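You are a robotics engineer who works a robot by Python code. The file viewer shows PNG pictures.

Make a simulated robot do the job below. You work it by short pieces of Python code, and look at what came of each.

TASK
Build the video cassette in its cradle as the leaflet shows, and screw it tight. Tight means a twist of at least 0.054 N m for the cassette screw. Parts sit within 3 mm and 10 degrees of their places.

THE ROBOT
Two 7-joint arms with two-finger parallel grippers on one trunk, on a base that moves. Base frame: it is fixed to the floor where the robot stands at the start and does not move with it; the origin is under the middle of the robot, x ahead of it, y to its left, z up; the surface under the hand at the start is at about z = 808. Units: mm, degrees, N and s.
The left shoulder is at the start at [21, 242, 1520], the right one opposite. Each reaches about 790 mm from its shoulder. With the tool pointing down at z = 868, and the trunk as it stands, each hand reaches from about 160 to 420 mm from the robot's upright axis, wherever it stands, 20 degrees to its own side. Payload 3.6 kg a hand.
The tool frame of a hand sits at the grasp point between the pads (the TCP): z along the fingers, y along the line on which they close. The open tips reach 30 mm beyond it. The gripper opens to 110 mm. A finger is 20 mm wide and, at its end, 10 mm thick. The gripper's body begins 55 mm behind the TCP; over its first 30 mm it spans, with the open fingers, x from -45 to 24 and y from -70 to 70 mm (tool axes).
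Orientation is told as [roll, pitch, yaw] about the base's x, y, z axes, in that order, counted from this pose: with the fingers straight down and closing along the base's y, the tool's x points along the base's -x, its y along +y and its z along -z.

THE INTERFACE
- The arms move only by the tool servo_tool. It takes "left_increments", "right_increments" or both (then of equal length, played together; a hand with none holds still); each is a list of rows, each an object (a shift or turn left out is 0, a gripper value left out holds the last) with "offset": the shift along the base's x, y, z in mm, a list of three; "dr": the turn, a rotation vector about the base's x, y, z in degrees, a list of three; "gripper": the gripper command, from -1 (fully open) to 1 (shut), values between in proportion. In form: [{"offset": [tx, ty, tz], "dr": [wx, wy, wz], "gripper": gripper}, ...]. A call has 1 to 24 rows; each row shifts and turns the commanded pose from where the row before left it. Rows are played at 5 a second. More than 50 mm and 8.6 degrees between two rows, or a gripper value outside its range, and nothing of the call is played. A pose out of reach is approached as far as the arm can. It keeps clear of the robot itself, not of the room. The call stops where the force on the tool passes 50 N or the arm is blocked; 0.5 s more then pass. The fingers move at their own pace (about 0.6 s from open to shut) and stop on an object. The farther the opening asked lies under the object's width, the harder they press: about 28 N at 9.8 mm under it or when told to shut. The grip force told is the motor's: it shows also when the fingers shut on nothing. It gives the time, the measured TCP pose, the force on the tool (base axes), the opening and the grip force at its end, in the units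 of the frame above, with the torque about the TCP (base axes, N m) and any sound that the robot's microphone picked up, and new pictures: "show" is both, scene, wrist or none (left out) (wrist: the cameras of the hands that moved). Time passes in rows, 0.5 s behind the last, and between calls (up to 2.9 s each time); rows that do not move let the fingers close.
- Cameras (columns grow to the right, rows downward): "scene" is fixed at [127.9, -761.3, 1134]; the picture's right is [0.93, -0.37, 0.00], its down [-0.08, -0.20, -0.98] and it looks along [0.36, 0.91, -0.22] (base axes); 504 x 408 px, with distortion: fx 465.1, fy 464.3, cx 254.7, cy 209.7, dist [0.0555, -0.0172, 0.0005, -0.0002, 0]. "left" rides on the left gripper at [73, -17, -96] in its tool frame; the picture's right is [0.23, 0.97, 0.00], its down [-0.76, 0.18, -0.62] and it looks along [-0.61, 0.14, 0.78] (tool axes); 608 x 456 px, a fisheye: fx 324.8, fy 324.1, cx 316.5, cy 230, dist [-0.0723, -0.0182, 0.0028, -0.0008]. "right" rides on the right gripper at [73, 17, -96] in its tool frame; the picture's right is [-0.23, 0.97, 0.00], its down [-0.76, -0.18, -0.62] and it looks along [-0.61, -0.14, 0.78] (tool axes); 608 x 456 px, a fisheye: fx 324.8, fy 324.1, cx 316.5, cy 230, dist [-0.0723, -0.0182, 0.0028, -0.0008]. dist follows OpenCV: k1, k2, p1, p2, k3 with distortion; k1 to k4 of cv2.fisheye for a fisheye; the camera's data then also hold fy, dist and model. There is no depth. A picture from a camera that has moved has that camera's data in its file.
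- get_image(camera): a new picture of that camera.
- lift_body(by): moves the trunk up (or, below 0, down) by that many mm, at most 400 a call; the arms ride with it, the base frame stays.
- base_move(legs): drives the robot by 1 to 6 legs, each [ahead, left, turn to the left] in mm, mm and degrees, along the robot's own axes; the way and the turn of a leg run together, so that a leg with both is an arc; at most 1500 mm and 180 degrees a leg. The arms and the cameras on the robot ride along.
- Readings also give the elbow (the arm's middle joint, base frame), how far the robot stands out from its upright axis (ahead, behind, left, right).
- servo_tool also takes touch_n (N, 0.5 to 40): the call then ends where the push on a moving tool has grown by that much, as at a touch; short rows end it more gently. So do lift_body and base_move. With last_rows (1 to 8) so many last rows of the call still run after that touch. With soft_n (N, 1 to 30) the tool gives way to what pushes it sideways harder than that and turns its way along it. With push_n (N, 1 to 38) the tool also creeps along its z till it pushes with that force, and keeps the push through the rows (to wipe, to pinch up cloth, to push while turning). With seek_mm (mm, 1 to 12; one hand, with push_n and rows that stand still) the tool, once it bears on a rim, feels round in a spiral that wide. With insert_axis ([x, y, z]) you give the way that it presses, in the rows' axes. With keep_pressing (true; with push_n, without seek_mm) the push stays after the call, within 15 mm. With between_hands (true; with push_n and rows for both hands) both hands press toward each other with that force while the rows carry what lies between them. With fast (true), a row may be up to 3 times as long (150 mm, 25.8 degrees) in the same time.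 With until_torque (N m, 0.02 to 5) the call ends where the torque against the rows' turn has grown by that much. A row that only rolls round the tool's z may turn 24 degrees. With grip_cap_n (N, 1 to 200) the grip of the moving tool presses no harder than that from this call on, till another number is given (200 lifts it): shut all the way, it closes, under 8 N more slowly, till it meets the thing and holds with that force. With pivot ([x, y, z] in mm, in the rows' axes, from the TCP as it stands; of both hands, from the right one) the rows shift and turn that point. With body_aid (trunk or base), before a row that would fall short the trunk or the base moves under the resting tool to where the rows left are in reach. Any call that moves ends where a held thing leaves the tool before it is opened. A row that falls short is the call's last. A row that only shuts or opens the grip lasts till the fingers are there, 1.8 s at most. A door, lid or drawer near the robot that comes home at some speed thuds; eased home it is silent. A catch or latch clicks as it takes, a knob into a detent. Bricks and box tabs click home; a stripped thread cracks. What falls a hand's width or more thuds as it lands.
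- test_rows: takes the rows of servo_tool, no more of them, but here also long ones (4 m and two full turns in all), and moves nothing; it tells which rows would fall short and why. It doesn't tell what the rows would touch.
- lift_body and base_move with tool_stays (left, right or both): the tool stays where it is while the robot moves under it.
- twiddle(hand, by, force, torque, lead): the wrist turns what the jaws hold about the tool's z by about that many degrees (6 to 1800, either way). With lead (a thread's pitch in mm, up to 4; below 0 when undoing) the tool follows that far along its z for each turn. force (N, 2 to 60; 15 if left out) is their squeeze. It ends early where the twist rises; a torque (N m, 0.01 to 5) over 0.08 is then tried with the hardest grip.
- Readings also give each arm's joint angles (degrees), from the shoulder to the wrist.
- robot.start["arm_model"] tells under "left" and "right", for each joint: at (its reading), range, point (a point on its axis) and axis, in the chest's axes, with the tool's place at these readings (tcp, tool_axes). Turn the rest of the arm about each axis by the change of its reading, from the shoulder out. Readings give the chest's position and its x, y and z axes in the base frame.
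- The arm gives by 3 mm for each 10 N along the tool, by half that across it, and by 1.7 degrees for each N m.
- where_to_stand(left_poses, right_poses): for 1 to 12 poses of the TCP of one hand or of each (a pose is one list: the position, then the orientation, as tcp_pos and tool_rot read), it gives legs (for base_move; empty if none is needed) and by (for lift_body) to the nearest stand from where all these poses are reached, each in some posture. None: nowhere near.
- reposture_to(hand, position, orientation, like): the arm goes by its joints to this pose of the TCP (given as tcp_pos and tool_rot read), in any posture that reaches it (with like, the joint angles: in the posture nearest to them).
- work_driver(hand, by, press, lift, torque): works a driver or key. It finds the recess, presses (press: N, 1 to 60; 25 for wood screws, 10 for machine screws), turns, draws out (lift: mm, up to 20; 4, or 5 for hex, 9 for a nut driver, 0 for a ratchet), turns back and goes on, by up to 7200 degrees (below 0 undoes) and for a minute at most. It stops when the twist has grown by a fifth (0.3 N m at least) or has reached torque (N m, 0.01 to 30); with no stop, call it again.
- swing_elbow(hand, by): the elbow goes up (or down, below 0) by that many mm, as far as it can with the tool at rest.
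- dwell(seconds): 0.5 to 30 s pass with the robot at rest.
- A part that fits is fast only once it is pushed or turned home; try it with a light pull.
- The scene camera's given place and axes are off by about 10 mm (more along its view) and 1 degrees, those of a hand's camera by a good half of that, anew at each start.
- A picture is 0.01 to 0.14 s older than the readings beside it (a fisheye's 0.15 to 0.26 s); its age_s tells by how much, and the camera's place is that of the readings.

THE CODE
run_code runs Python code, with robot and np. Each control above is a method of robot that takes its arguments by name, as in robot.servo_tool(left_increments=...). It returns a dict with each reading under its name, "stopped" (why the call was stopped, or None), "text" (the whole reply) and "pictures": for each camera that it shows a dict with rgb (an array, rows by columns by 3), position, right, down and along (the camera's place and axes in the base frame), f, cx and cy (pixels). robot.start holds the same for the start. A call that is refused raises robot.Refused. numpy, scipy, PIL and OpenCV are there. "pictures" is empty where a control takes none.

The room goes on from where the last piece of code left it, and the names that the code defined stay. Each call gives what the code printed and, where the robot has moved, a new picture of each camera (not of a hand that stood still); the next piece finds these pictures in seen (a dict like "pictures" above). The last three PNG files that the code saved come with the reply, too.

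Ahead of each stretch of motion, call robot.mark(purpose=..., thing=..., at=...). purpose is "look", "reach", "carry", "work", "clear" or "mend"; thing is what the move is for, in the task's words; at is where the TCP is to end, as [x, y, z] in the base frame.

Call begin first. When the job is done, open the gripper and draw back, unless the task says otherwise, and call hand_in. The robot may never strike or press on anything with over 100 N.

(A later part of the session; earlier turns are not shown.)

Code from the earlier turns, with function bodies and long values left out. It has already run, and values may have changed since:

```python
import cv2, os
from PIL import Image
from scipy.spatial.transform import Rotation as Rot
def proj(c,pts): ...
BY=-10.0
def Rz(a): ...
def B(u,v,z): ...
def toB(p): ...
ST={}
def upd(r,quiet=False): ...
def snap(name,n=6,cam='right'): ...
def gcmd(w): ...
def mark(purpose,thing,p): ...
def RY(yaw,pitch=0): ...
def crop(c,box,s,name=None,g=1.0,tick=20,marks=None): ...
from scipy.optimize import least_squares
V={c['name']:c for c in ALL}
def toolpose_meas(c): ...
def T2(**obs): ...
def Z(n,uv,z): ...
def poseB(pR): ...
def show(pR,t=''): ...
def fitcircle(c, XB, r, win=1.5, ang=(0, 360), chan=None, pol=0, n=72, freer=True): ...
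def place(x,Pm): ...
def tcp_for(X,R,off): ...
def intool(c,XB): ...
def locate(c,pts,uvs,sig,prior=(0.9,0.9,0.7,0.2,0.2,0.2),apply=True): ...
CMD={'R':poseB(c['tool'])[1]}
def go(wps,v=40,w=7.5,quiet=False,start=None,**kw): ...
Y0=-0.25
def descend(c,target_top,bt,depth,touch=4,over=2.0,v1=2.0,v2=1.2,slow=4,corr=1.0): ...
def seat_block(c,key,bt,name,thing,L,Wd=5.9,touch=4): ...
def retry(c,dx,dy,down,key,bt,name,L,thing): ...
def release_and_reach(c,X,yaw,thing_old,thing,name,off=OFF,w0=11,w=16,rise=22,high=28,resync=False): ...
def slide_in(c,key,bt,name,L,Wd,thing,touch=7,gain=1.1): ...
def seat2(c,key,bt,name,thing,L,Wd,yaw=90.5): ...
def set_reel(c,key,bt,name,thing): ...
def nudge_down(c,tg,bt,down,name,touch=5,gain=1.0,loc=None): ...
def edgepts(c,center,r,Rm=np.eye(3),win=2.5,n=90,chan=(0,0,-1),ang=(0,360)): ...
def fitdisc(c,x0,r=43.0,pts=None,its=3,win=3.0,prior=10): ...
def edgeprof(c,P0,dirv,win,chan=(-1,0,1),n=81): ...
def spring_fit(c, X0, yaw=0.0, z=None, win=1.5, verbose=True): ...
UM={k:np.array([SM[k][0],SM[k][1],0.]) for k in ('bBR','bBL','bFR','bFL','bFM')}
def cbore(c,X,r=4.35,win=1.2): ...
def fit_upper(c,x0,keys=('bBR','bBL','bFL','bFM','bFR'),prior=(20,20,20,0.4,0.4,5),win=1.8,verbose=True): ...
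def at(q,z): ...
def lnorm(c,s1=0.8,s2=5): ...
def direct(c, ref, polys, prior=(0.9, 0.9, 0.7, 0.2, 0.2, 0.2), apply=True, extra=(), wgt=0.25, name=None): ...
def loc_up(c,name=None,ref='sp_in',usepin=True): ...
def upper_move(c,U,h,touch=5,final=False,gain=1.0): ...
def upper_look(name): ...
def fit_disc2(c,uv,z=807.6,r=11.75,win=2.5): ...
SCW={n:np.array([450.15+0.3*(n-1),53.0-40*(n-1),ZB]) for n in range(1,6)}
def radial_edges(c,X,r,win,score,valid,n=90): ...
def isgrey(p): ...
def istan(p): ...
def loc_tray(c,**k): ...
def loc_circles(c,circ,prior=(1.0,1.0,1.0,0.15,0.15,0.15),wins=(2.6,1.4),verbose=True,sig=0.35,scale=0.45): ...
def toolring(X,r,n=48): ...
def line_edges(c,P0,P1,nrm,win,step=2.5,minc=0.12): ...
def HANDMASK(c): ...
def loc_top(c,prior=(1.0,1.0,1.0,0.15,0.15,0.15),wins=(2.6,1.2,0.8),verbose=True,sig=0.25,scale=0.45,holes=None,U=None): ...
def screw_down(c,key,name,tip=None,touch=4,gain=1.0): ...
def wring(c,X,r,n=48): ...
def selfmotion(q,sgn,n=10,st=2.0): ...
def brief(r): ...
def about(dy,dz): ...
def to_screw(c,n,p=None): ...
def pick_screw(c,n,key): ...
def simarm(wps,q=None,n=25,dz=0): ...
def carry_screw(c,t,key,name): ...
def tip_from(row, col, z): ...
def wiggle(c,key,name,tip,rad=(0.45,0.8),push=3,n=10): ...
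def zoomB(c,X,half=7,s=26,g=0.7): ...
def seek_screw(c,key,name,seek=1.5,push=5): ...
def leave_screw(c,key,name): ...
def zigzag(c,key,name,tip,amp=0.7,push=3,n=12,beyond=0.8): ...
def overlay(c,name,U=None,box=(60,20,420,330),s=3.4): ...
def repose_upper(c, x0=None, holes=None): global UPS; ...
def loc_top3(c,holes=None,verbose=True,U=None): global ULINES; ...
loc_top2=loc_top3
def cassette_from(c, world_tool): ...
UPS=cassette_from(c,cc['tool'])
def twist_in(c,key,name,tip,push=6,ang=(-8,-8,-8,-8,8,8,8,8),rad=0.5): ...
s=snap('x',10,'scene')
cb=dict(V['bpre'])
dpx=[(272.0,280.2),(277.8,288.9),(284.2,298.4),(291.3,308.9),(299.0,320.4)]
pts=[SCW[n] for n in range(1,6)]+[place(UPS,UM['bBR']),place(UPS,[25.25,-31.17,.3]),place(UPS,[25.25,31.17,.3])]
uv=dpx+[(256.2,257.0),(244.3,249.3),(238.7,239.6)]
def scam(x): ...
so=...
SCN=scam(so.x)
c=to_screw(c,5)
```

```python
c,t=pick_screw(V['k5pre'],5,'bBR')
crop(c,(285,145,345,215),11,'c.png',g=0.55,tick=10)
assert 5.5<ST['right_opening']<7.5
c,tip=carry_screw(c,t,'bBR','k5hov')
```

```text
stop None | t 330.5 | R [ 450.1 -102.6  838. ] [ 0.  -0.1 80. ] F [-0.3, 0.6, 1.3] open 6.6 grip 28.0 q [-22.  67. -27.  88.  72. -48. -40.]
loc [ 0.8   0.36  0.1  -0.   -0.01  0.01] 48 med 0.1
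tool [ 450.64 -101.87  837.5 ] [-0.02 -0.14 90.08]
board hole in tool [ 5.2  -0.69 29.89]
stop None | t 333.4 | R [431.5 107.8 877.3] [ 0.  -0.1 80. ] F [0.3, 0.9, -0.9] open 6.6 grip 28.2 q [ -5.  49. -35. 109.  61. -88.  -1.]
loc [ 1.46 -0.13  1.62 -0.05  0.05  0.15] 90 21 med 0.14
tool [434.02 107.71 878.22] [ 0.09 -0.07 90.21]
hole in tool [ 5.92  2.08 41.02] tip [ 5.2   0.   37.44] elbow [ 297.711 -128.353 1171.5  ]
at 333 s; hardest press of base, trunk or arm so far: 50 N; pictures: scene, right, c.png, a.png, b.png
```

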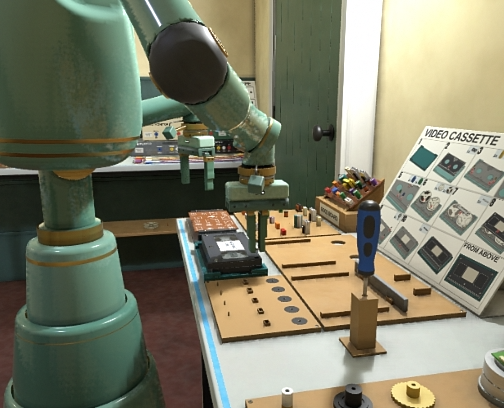

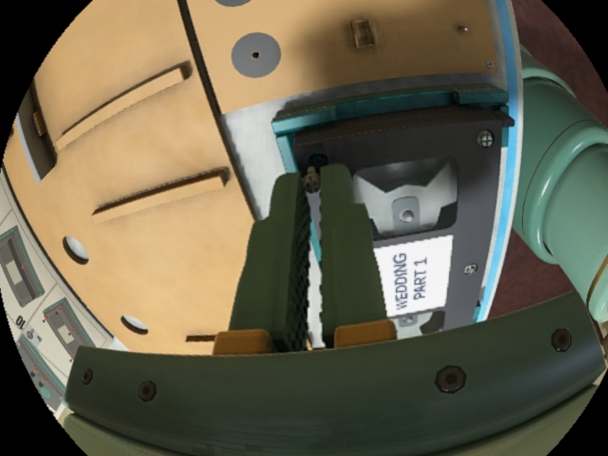

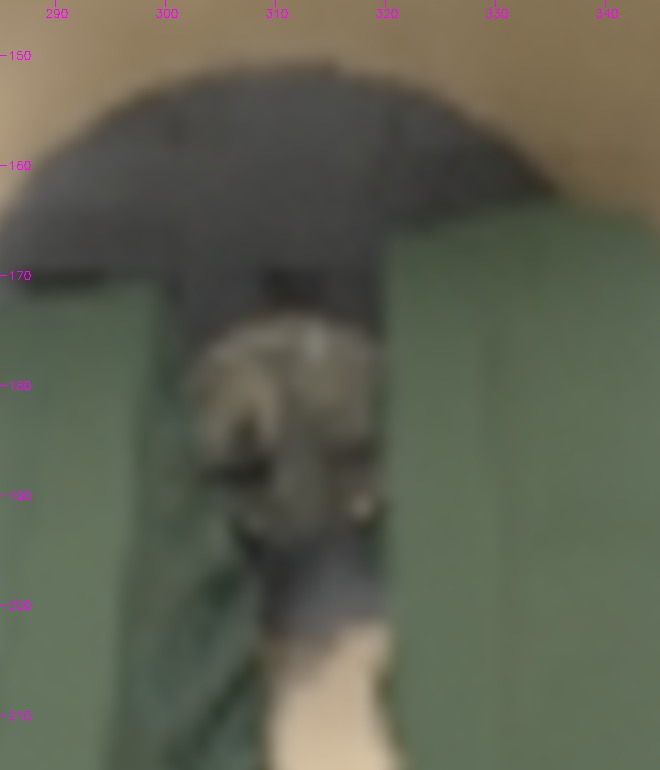

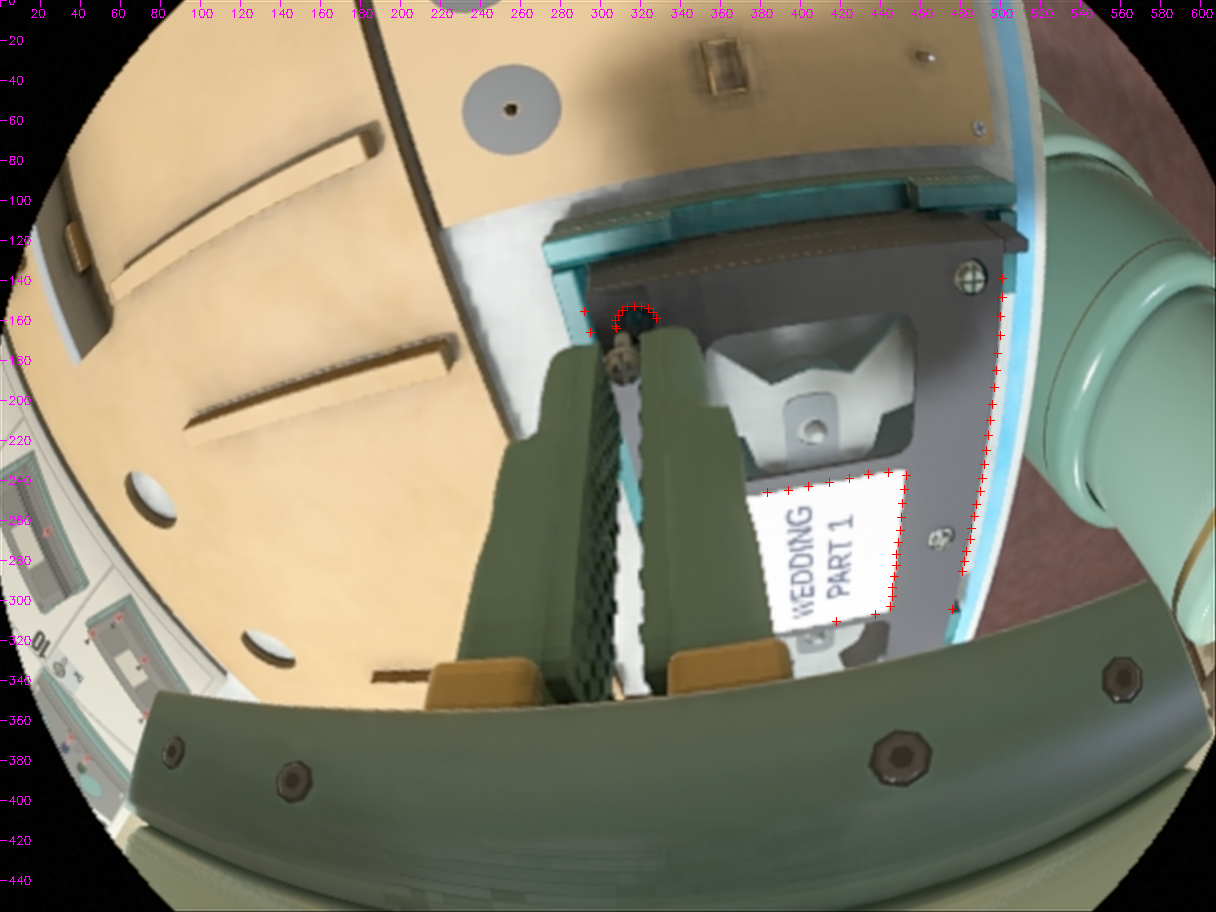

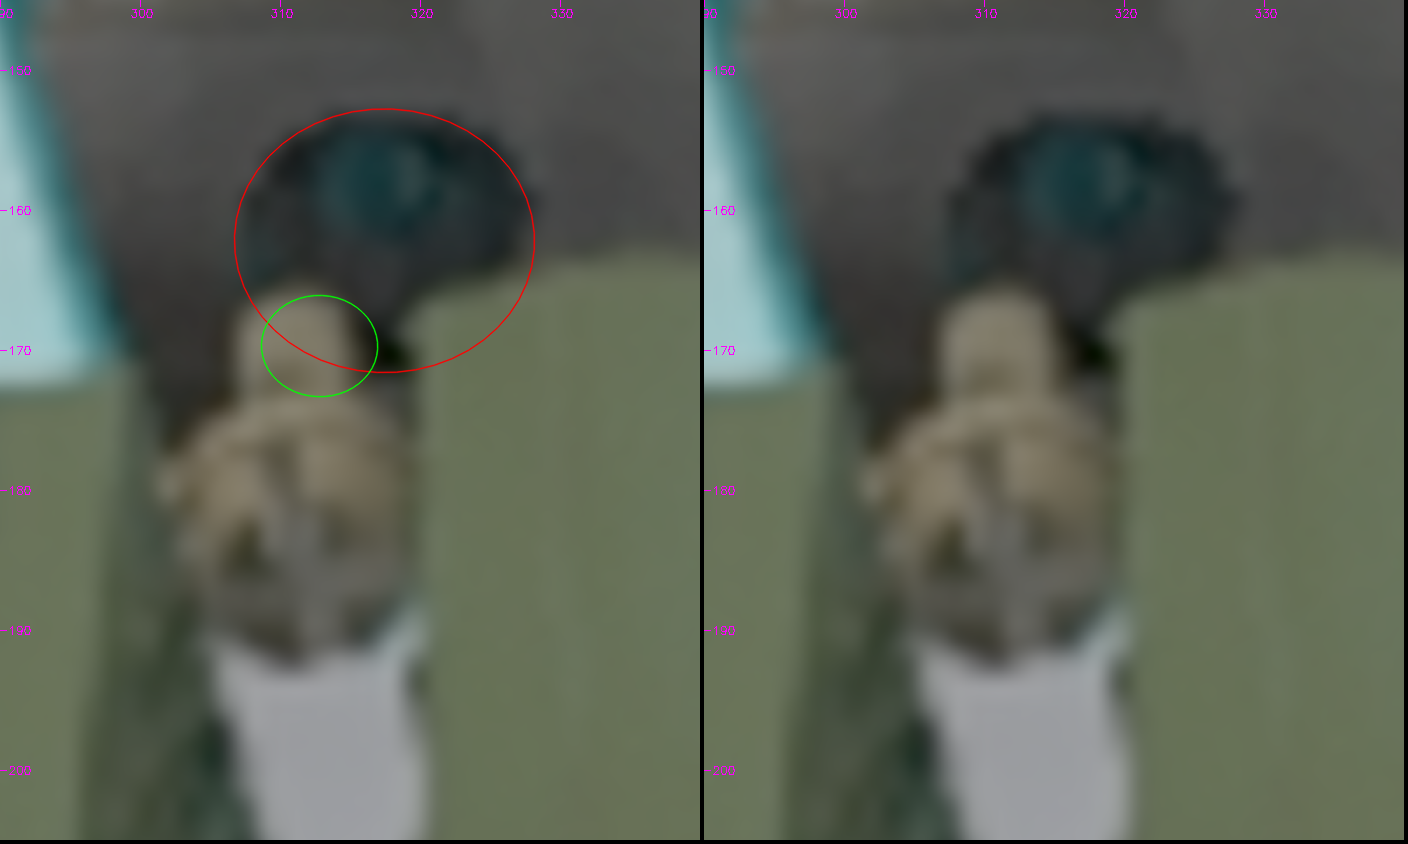

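```python
tip=tip_from(165.4,311.0,37.5);print(tip)
c=screw_down(V['k5hov'],'bBR','k5in',tip=tip,touch=4.5,gain=0.85)
```

```text
[ 5.827 -0.633 37.5  ]
shift [ -2.32  -0.08 -10.72]
stop stopped in row 10 (right hand): the force on the tool changed by as much as was asked; the commanded pose now lies on the row's line, as far along as the tool got | t 335.9 | R [428.6 106.8 868.7] [ 0.  -0.1 80. ] F [0.4, -1.1, 1.4] open 6.6 grip 27.9 q [ -5.  48. -35. 108.  60. -86.  -1.]
loc [ 1.14 -0.15  1.01 -0.01  0.05  0.11] 91 0 med 0.16
tool [430.12 107.11 869.24] [ 0.09 -0.09 90.14]
hole in tool [ 5.33 -1.81 32.03] [0.4, -1.1, 1.4] [0.0, 0.0, -0.04]
at 336 s; hardest press of base, trunk or arm so far: 50 N; pictures: scene, right, b.png
```

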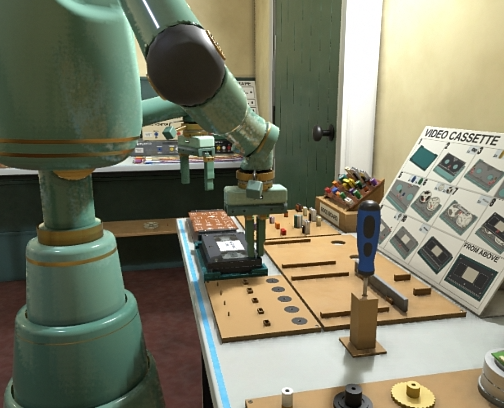

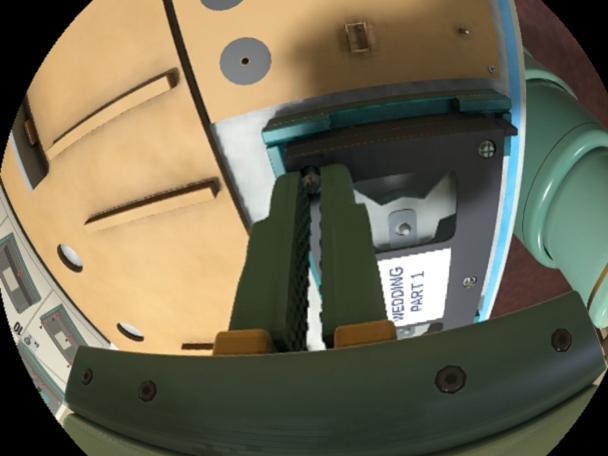

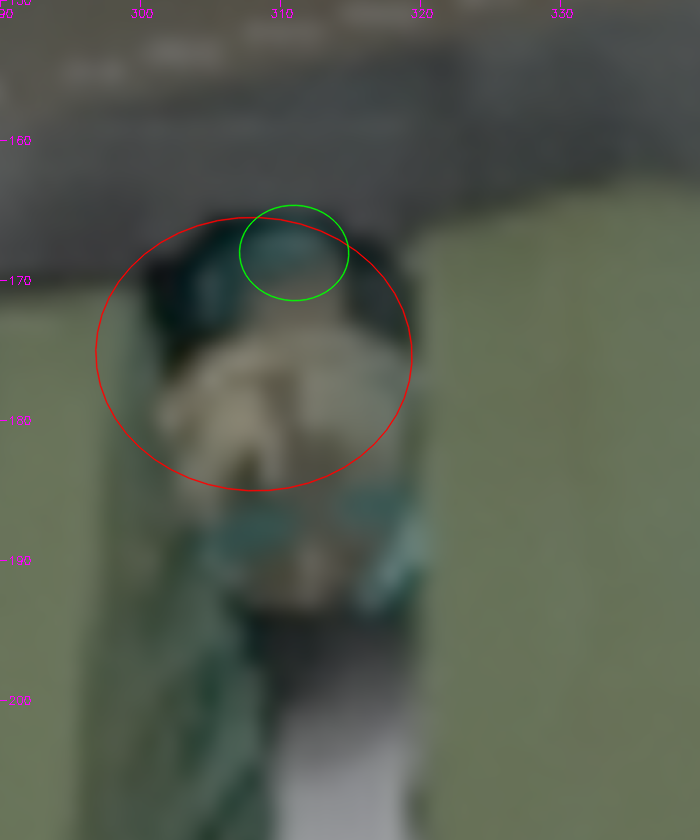

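```python
c,h=twist_in(V['k5in'],'bBR','k5in2',np.array([5.7,-0.7,37]))
```

```text
stop None | t 338.4 | R [429.3 107.5 866.7] [-0.1 -0.3 80. ] F [-0.4, 1.5, 5.2] open 6.6 grip 27.6 q [ -4.  49. -36. 107.  59. -85.  -1.]
loc [ 2.18  0.45  0.61 -0.04  0.02 -0.45] 92 0 med 0.13
tool [430.66 108.44 867.05] [-0.05 -0.27 89.57]
hole in tool [ 6.74 -1.27 29.82] [-0.4, 1.5, 5.2] [0.01, 0.01, -0.02]
at 338 s; hardest press of base, trunk or arm so far: 50 N; pictures: scene, b.png
```

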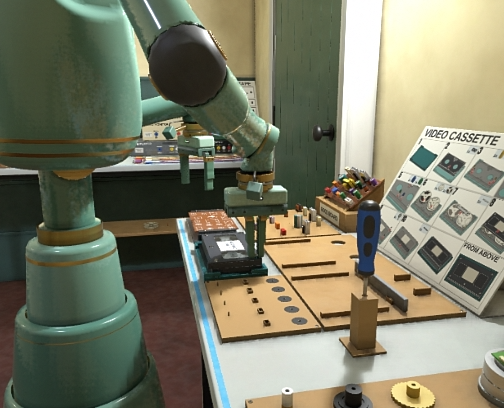

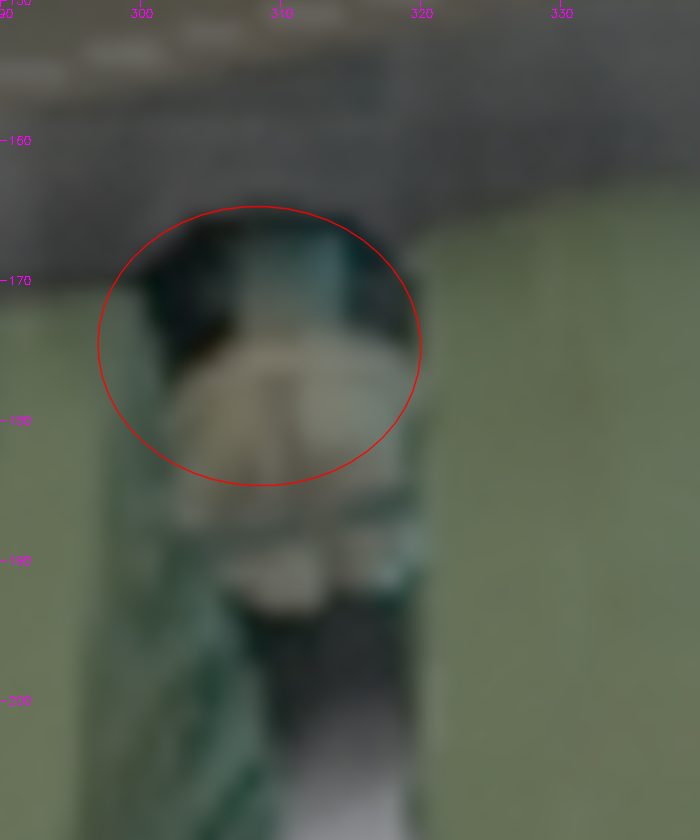

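```python
SD=np.array([516.7,-181.05])
s=snap('x',12,'scene');SCN['f32']=s['f32'];SCN['rgb']=s['rgb']
o=toB(SCN['position']);dv=SD-o[:2];dv/=np.linalg.norm(dv);side=np.array([dv[1],-dv[0],0]);print(o,dv)
zs=np.arange(1015,795,-0.2);xs=np.arange(-30,30,0.2)
pts=np.r_[SD,0][None,None]+zs[:,None,None]*np.array([0,0,1.])+xs[None,:,None]*side
m=proj(SCN,pts@Rz(BY).T).astype(np.float32);im=cv2.remap(np.asarray(SCN['f32'],np.float32),m[...,0],m[...,1],cv2.INTER_LANCZOS4);im=np.clip(255*(np.maximum(im,0)/255)**0.8,0,255).astype(np.uint8).copy()
for z in range(800,1015,10): y=int((1015-z)/0.2);cv2.line(im,(0,y),(12,y),(255,0,255),1);cv2.putText(im,str(z),(14,y+4),0,0.4,(255,0,255),1)
for x in range(-20,21,10): cv2.line(im,(150+5*x,0),(150+5*x,14 if x else 1100),(255,0,255),1)
Image.fromarray(im).save('a.png')
crop(V['start'],(270,50,350,160),9,'b.png',g=0.8,tick=10)
crop(V['k5pre'],(0,60,80,180),8,'c.png',g=0.8,tick=10)
```

```text
[ 256.624 -718.929 1136.023] [0.435 0.9  ]
at 338 s; hardest press of base, trunk or arm so far: 50 N; pictures: a.png, b.png, c.png
```

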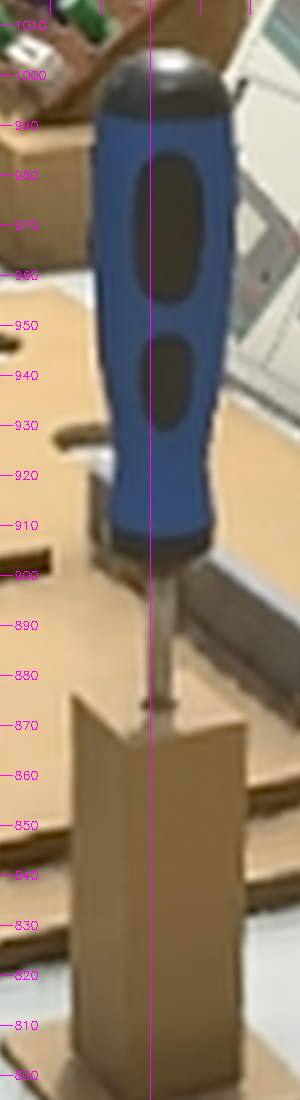

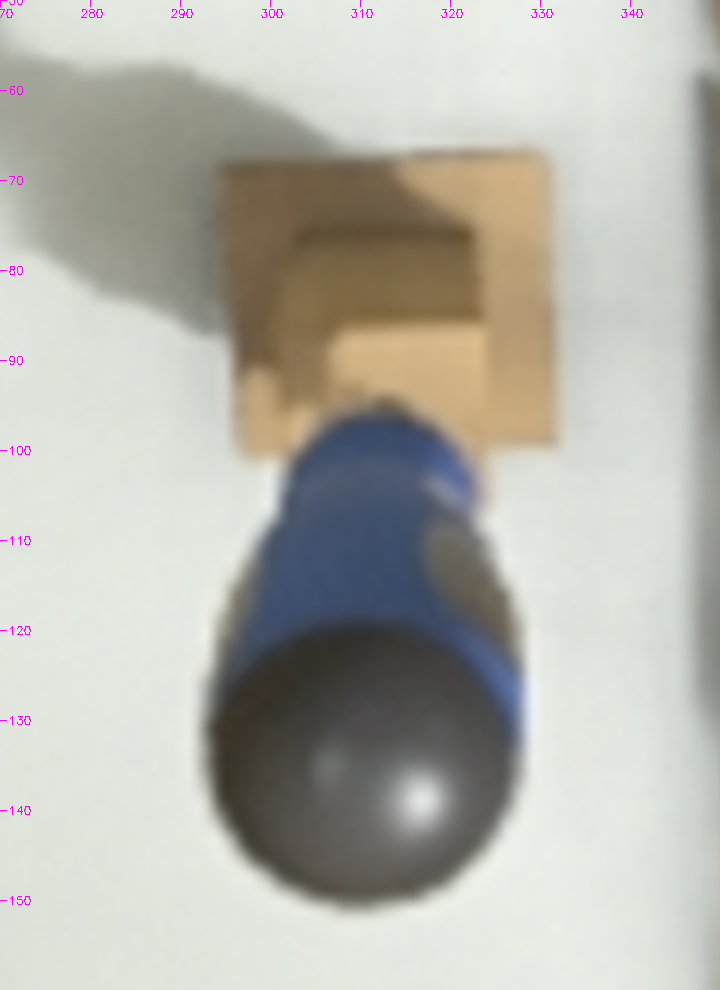

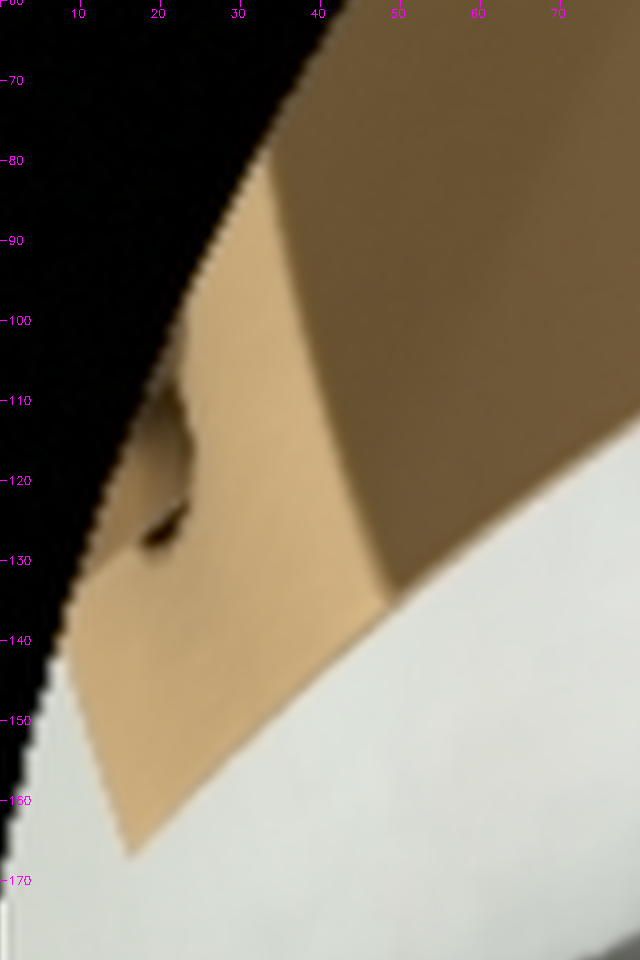

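```python
for dz in (130,180):
  for yaw in (90,150):
    print('--- trunk',dz,'yaw',yaw)
    qs=simarm([(np.r_[SD,1045],RY(yaw)),(np.r_[SD,954],RY(yaw)),(np.r_[SD,1035],RY(yaw))]+[(place(UPS,UM[k])+[0,0,155],RY(yaw)) for k in ('bBR','bFR','bFM','bFL','bBL')],dz=dz)
print('turn at FL');simarm([(place(UPS,UM['bFL'])+[0,0,155],RY(y)) for y in (210,150,90,30,-30)],q=qs[-2],dz=180)
```

```text
--- trunk 130 yaw 90
[ 517. -181. 1045.] q [-26.  81. -22.  80. 102. -47. -63.] elbow(chest) [  19. -548.  -63.]
[ 517. -181.  954.] q [ -7.  60. -26.  58.  92. -53. -73.] elbow(chest) [  24. -505. -169.]
[ 517. -181. 1035.] q [-23.  78. -22.  78. 100. -48. -63.] elbow(chest) [  15. -545.  -78.]
[432. 102. 992.] q [ -4.  49. -37. 106.  59. -84.  -3.] elbow(chest) [  26. -466. -218.]
[355. 101. 992.] q [-15.  50. -38. 115.  49. -83.   6.] elbow(chest) [ -13. -468. -214.]
[356. 186. 992.] q [ -6.  36. -43. 112.  50. -97.  12.] elbow(chest) [  14. -408. -265.]
[353. 270. 992.] q [   2.   22.  -46.  104.   49. -106.   17.] elbow(chest) [  48. -338. -296.]
[430. 271. 992.] q [  10.   22.  -43.   94.   55. -104.    9.] elbow(chest) [  93. -341. -288.]
--- trunk 130 yaw 150
[ 517. -181. 1045.] q [ -19.   83.  -31.   80.  103.  -44. -123.] elbow(chest) [  26. -550.  -57.]
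[ 517. -181.  954.] q [  -5.   62.  -32.   58.   95.  -50. -134.] elbow(chest) [  30. -509. -162.]
[ 517. -181. 1035.] q [ -18.   80.  -31.   78.  102.  -46. -124.] elbow(chest) [  23. -547.  -71.]
[432. 102. 992.] q [ -2.  51. -41. 106.  59. -81. -61.] elbow(chest) [  36. -473. -210.]
[355. 101. 992.] q [-11.  52. -43. 115.  49. -81. -51.] elbow(chest) [  -1. -476. -207.]
[356. 186. 992.] q [ -3.  38. -47. 112.  51. -96. -45.] elbow(chest) [  26. -417. -260.]
[353. 270. 992.] q [   4.   24.  -50.  104.   50. -105.  -41.] elbow(chest) [  59. -347. -292.]
[430. 271. 992.] q [  12.   24.  -46.   94.   56. -102.  -49.] elbow(chest) [ 101. -350. -282.]
--- trunk 180 yaw 90
[ 517. -181. 1045.] q [-15.  69. -24.  70.  95. -52. -66.] elbow(chest) [  13. -528. -127.]
[ 517. -181.  954.] q [  4.  48. -26.  36.  91. -52. -88.] elbow(chest) [  60. -466. -215.]
[ 517. -181. 1035.] q [-13.  66. -24.  67.  94. -53. -68.] elbow(chest) [  14. -523. -138.]
[432. 102. 992.] q [ -4.  43. -38.  94.  54. -76. -10.] elbow(chest) [  27. -441. -241.]
[355. 101. 992.] q [-14.  43. -39. 104.  44. -75.  -1.] elbow(chest) [ -15. -443. -237.]
[356. 186. 992.] q [ -6.  31. -42. 100.  43. -87.   4.] elbow(chest) [  11. -386. -278.]
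[353. 270. 992.] q [  1.  18. -45.  92.  41. -94.   8.] elbow(chest) [  44. -320. -302.]
[430. 271. 992.] q [ 10.  18. -42.  83.  47. -92.  -0.] elbow(chest) [  91. -321. -294.]
--- trunk 180 yaw 150
[ 517. -181. 1045.] q [ -11.   71.  -32.   70.   98.  -49. -127.] elbow(chest) [  21. -532. -118.]
[ 517. -181.  954.] q [   5.   50.  -32.   36.   95.  -50. -149.] elbow(chest) [  63. -469. -210.]
[ 517. -181. 1035.] q [ -10.   69.  -32.   67.   97.  -49. -128.] elbow(chest) [  22. -527. -129.]
[432. 102. 992.] q [ -1.  46. -43.  94.  54. -74. -67.] elbow(chest) [  39. -450. -233.]
[355. 101. 992.] q [-10.  46. -45. 104.  44. -73. -58.] elbow(chest) [  -1. -453. -230.]
[356. 186. 992.] q [ -3.  34. -47. 100.  44. -86. -53.] elbow(chest) [  24. -396. -272.]
[353. 270. 992.] q [  3.  21. -50.  92.  43. -93. -49.] elbow(chest) [  56. -330. -298.]
[430. 271. 992.] q [ 12.  20. -47.  83.  49. -91. -58.] elbow(chest) [ 101. -331. -289.]
turn at FL
[353. 270. 992.] q [ 14.  27. -66.  92.  49. -88. -99.] elbow(chest) [ 103. -359. -278.]
[353. 270. 992.] q [  3.  21. -50.  92.  43. -93. -49.] elbow(chest) [  56. -331. -298.]
[353. 270. 992.] q [ -6.  10. -32.  92.  33. -96.  -3.] elbow(chest) [   9. -278. -311.]
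[353. 270. 992.] q [-13.  -6. -14.  92.  20. -95.  38.] elbow(chest) [ -22. -204. -308.]
[353. 270. 992.] q [-15. -22.   2.  92.   5. -89.  78.] elbow(chest) [ -26. -126. -287.]
at 338 s; hardest press of base, trunk or arm so far: 50 N; pictures: none, as the robot has not moved
```

```python
c=leave_screw(V['k5in2'],'bBR','k5done');overlay(c,'a.png',box=(260,80,540,350),s=4)
for k in ('bBR','bFR','bFM'):
    Hh=place(UPS,UM[k]);Y,rr,e=fitcircle(c,Hh+[0,0,0.5],3.9,1.0,chan=(1,1,1),pol=-1);print(k,np.round(Y-Hh,2),round(rr,2),round(e,2))
```

```text
loc [ 1.15  0.98 -0.32  0.01 -0.04  0.32] 82 0 med 0.19
tool [430.46 109.03 876.35] [-0.11 -0.27 90.33]
bBR [-0.02  0.96  0.5 ] 3.99 0.09
bFR [1.24 0.32 0.5 ] 3.9 0.06
bFM [ 1.2  -1.44  0.5 ] 3.92 0.12
at 340 s; hardest press of base, trunk or arm so far: 50 N; pictures: scene, right, c.png, a.png
```

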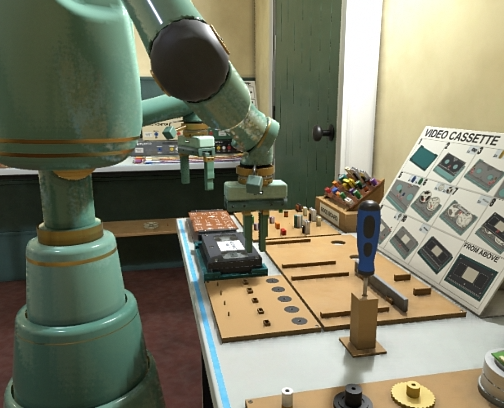

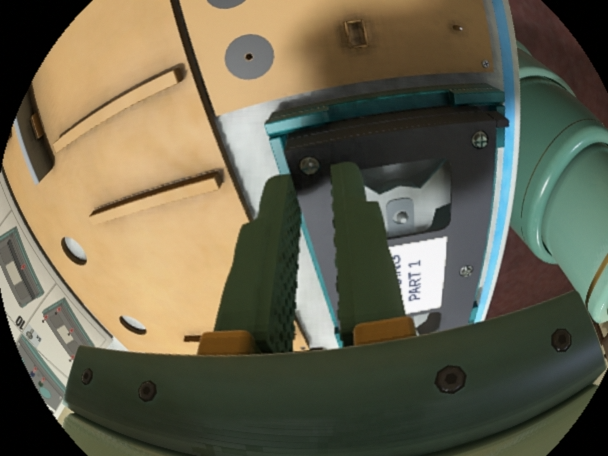

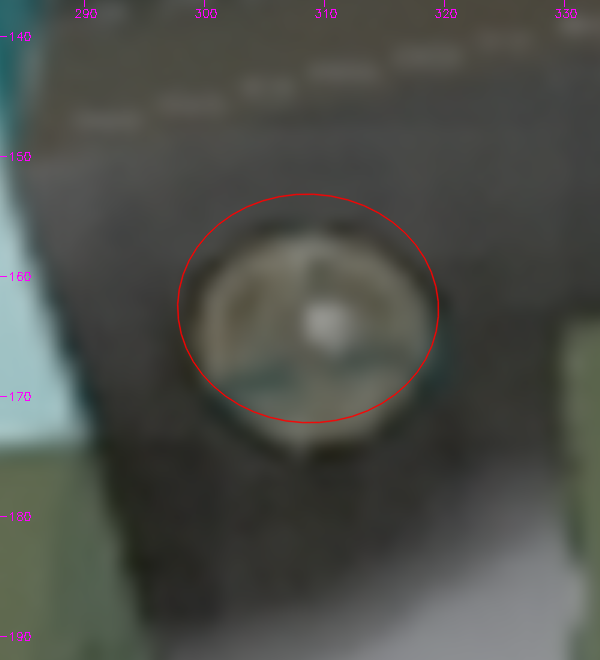

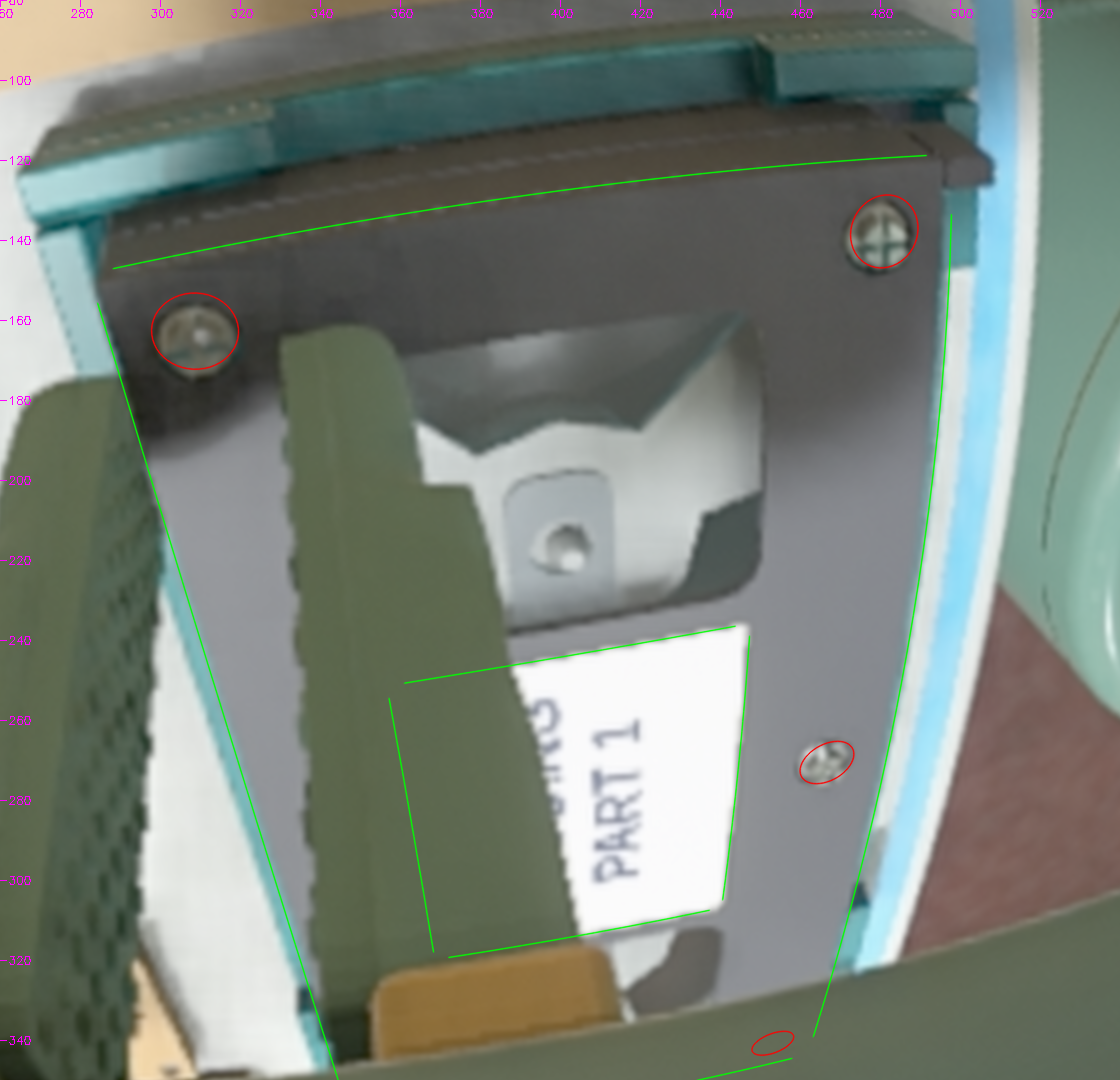

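```python
c=V['k5done'];est=poseB(c['tool']);CMD['R']=poseB(toolpose_meas(c))[1]
pt=np.r_[SD+[1.5,-0.5],1043.];mark('reach','screwdriver',np.r_[SD,955])
r=upd(robot.lift_body(by=130));print(ST['chest position'],ST['left_tcp_pos'])
c=snap('lifted');loc_top2(c);p=poseB(c['tool'])[0];d=np.r_[(pt-p)[:2],0];d/=np.linalg.norm(d)
r=go([dict(p=p+18*d+[0,0,10],g=gcmd(46),v=22),dict(p=pt-90*d+[0,0,6],R=RY(122),v=42),dict(p=pt-20*d+[0,0,6],R=RY(135),v=36),dict(p=pt-4*d+[0,0,3],v=18),dict(p=pt,v=5),dict(n=2)],start=(p,CMD['R']))
c=snap('sd_pre');show(poseB(c['tool']));print(toB(ST['right_elbow']))
crop(c,(0,0,608,456),2,'a.png',g=0.8);overlay(V['lifted'],'b.png',box=(250,20,480,260),s=4.5)
```

```text
stop None | t 341.6 | R [ 431.3  107.3 1006.2] [-0.2 -0.3 80.5] F [-0.4, -0.2, 0.2] open 14.6 grip 0.1 q [  4.  55. -49. 108.  62. -81.   4.]
[123.4, 264.8, 1519.4] [434.4, 418.4, 1066.4]
loc [ 0.25  0.48  0.87  0.01  0.   -0.08] 124 0 med 0.15
tool [ 430.86  107.92 1006.77] [-0.1  -0.26 90.44]
stop None | t 344.1 | R [ 518.8 -182.2 1043.5] [ -0.4   0.1 125.4] F [0.0, -0.3, 1.0] open 45.6 grip 0.0 q [  -5.   83.  -47.   79.  105.  -43. -109.]
 [ 518.98 -180.31 1043.16] [ -0.35   0.06 135.45]
[ 338.268 -199.999 1460.1  ]
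at 344 s; hardest press of base, trunk or arm so far: 50 N; pictures: scene, right, left, a.png, b.png
```

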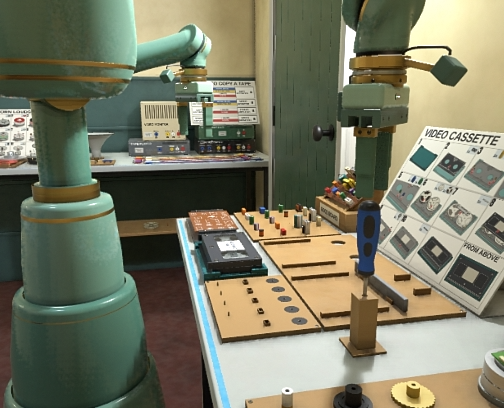

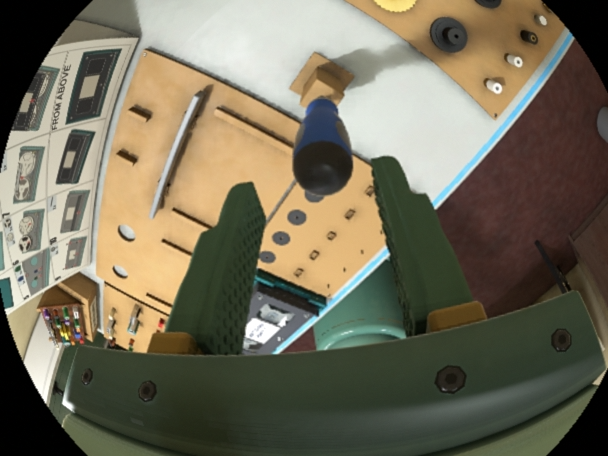

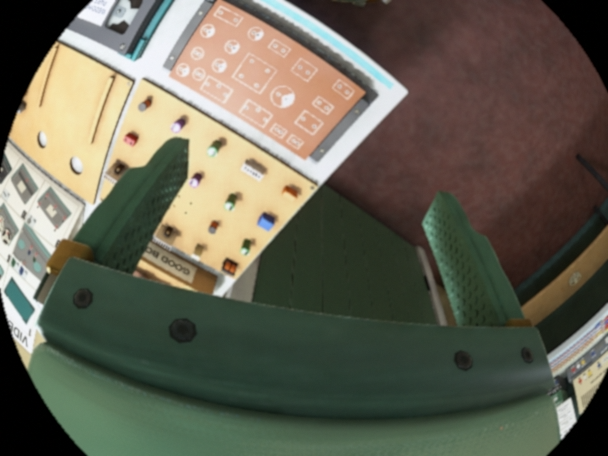

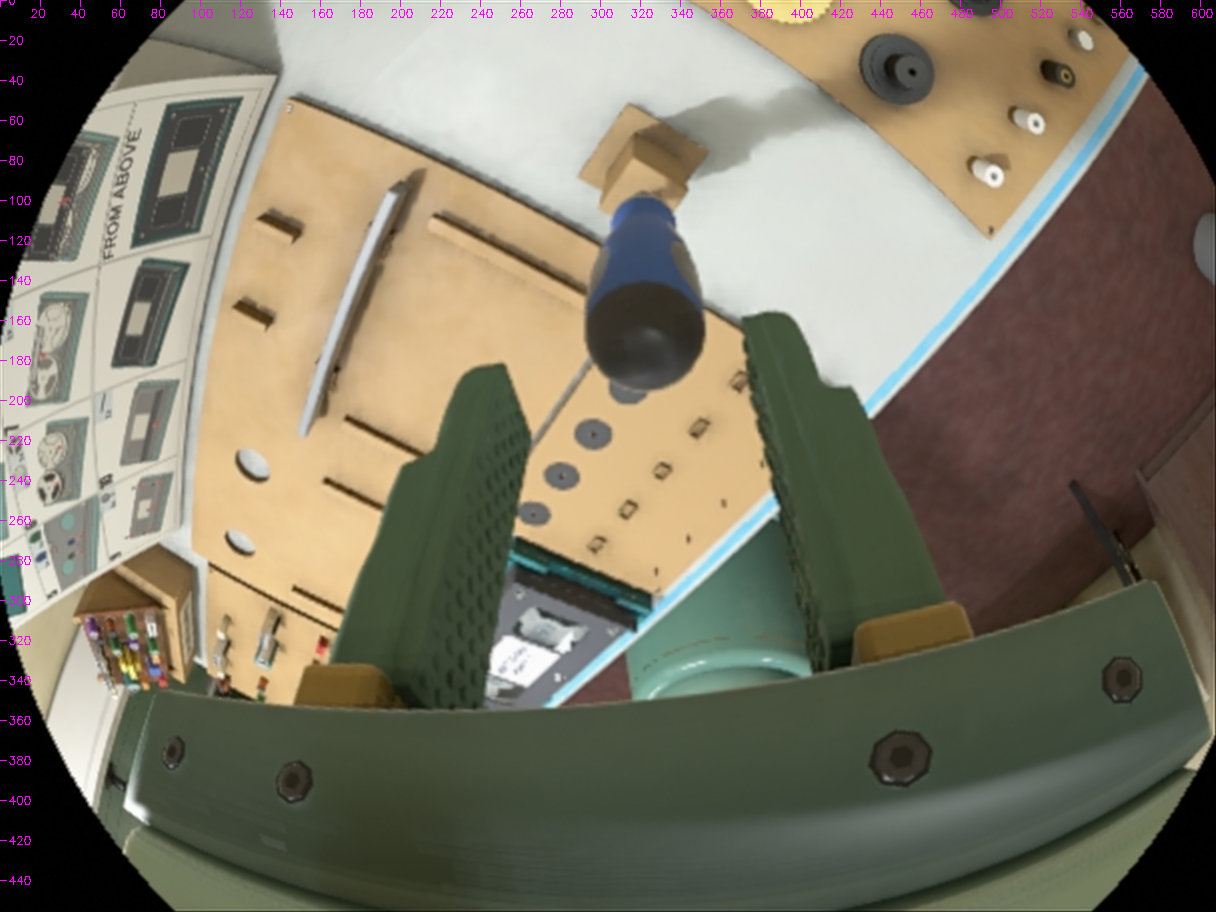

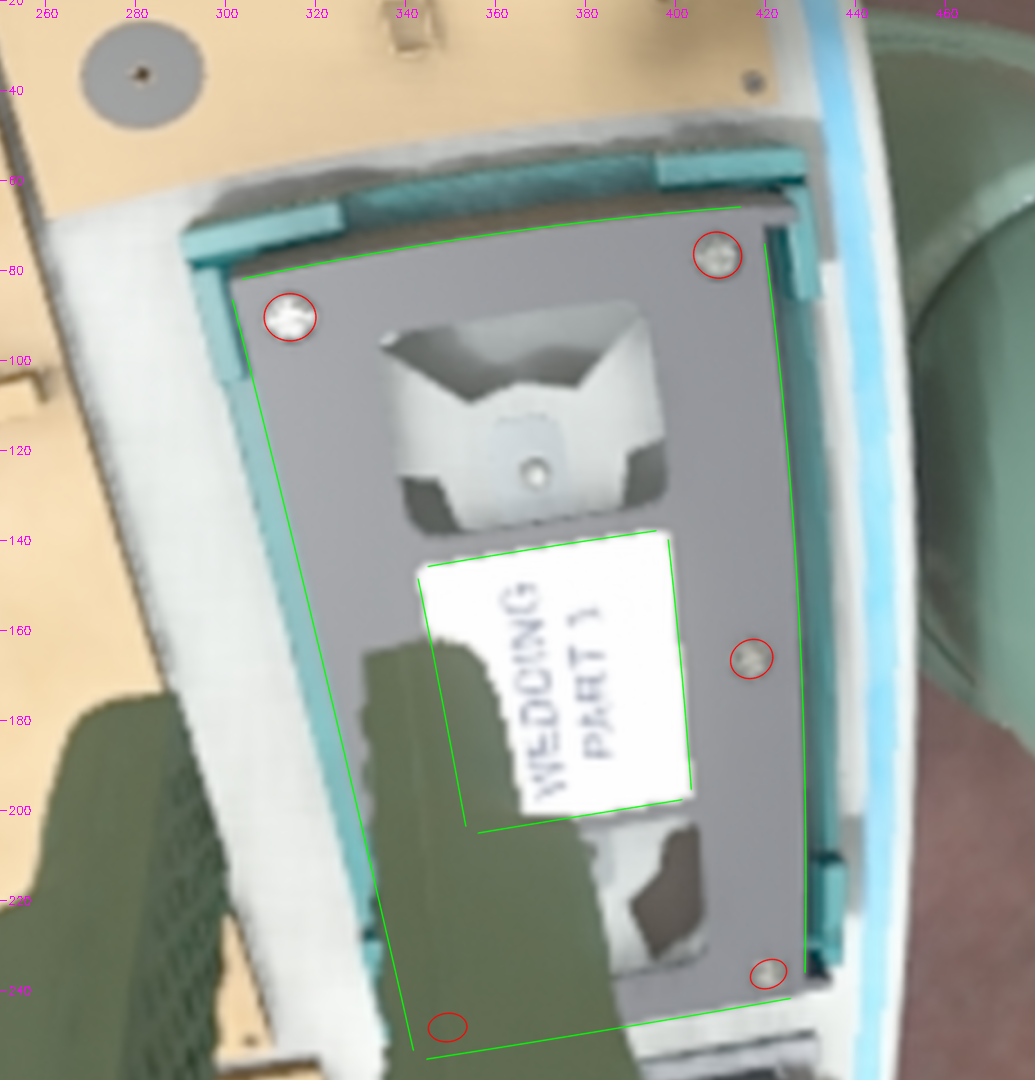

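```python
c=V['sd_pre'];crop(c,(275,40,375,210),7,'a.png',g=0.6,tick=10)
PL=np.array([[493.66,-205.0,803],[493.1,-157.85,803],[539.85,-157.0,803],[540.5,-204.4,803]])
print(np.round(proj(c,PL@Rz(BY).T),1),np.round(proj(c,np.array([B(*SCW[n]) for n in (1,2,3)])),1))
```

```text
[[354.   75.3]
 [327.9 110.5]
 [288.7  88.2]
 [314.   51.2]] [[266.4 256. ]
 [280.4 237.3]
 [296.2 216.3]]
at 344 s; hardest press of base, trunk or arm so far: 50 N; pictures: a.png
```

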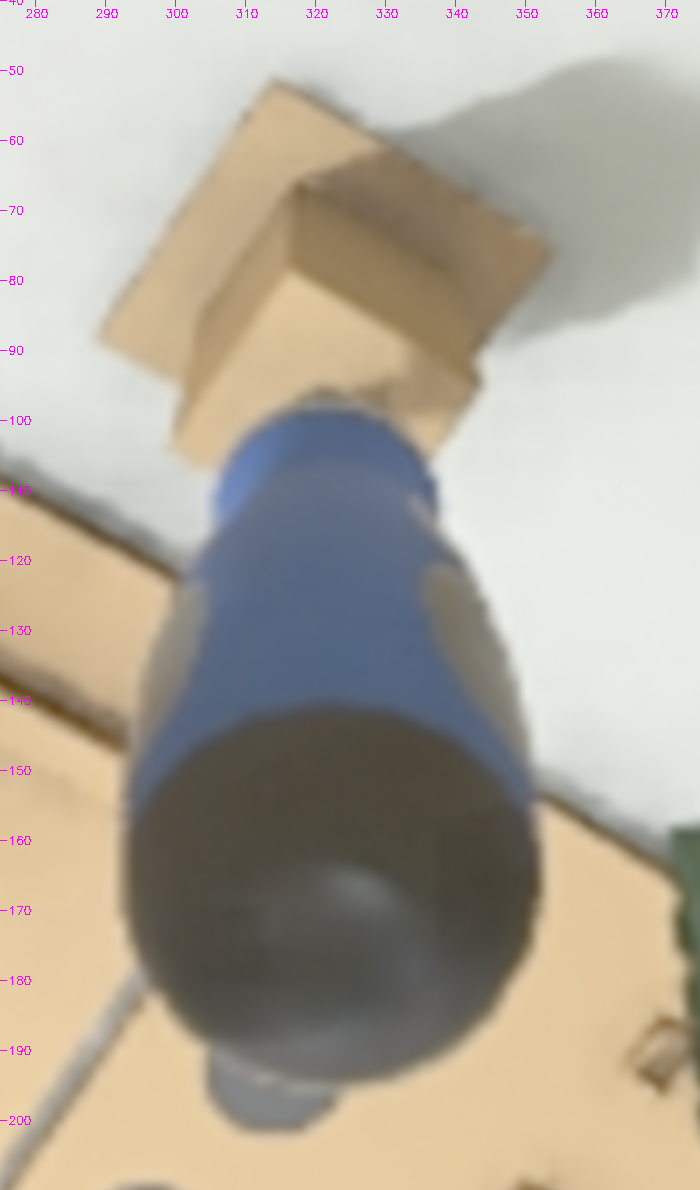

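```python
c=V['sd_pre']
pts=[PL[0],PL[2],PL[3]];uv=[(354.1,75.8),(288.7,88.1),(313.8,51.0)]
for n in (1,2,3):
    Y,rr,e=fit_disc2(c,SCW[n][:2]);pts.append(SCW[n]);uv.append(proj(c,B(*Y)));print(n,np.round(Y-SCW[n],2),round(rr,2))
x,e=locate(c,pts,uv,[0.4]*3+[0.3]*3);print(np.round(x,2),np.round(e,1));show(poseB(c['tool']))
print('post top',[Z('sd_pre',q,873) for q in [(316.3,78.3),(343.7,94.5),(299,103.8)]])
camdir=toB(c['position'])[:2]-SD;a0=np.degrees(np.arctan2(camdir[1],camdir[0]))
for z in (992,994,996):
    X,rr,e=fitcircle(c,np.r_[SD+[1,0],z],13.6,2.5,ang=(a0-85,a0+85),chan=(-1,0,1),pol=1);print('cap',np.round(X,2),round(rr,2),round(e,2),'tool',np.round(intool(c,X),2))
for z in (906,909):
    X,rr,e=fitcircle(c,np.r_[SD,z],10.5,2.5,ang=(a0-80,a0+80),chan=(1,0,-1),pol=1);print('low',np.round(X,2),round(rr,2),round(e,2),'tool',np.round(intool(c,X),2))
# triangulate with the scene camera: the cap's rim centre and the lower collar
print(T2(sd_pre=(322.3,165.5),scn=(368.6,207.0)),T2(sd_pre=(321.2,112.3),scn=(365.6,269.5)))
```

```text
1 [-1.56  0.63  0.  ] 10.68
2 [-0.83  1.07  0.  ] 11.14
3 [-0.78  1.24  0.  ] 11.21
[ 0.36  1.02 -0.47  0.02 -0.14 -0.13] [[-0.  -0.3]
 [-0.1  0.6]
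 [ 0.1  0.4]
 [-0.5 -0. ]
 [ 0.1 -0.1]
 [ 0.2 -0.2]]
 [ 518.46 -180.64 1041.99] [ -0.47   0.12 135.32]
post top [array([ 529.49, -193.8 ,  873.  ]), array([ 504.18, -194.29,  873.  ]), array([ 529.07, -168.06,  873.  ])]
cap [ 515.83 -181.25  992.  ] 13.44 0.1 tool [-1.55  2.7  49.96]
cap [ 516.45 -182.18  994.  ] 13.16 0.1 tool [-0.44  2.91 47.97]
cap [ 517.   -183.05  996.  ] 13.0 0.1 tool [ 0.56  3.12 45.97]
low [ 515.87 -180.35  906.  ] 10.83 0.15 tool [ -2.33   2.74 135.97]
low [ 516.35 -181.03  909.  ] 10.76 0.13 tool [ -1.5    2.86 132.97]
(array([ 517.76, -184.  ,  996.06]), [array([-0.2, -0.5]), array([-0.2, -0.1])]) (array([ 517.61, -182.11,  910.92]), [array([-0.5, -1.1]), array([-0.7, -0.3])])
at 344 s; hardest press of base, trunk or arm so far: 50 N; pictures: none, as the robot has not moved
```

```python
c=V['sd_pre'];est=poseB(c['tool']);CMD['R']=est[1];R=RY(135.2)
pg=tcp_for([516.5,-181.9,956.],R,[0,Y0,0]);mark('reach','screwdriver',pg)
r=go([dict(p=pg+[0,0,78],R=R,v=10),dict(p=pg+[0,0,16],v=21),dict(p=pg+[0,0,4],v=12),dict(p=pg,v=4),dict(n=2)],start=est)
c=snap('sd_low');show(poseB(c['tool']));print(toB(ST['right_elbow']))
crop(c,(0,0,608,456),2,'a.png',g=0.7)
s=snap('x',6,'scene');crop(s,(320,130,430,320),5,'b.png',g=0.8,tick=10)
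```

```text
stop None | t 345.8 | R [ 515.7 -183.9  957.5] [  0.5  -0.1 125.4] F [0.0, -0.4, -0.2] open 45.6 grip 0.1 q [   1.   65.  -46.   58.  101.  -46. -119.]
 [ 516.76 -182.8   957.37] [  0.38  -0.07 135.5 ]
[ 331.339 -169.336 1369.3  ]
at 346 s; hardest press of base, trunk or arm so far: 50 N; pictures: scene, right, a.png, b.png
```

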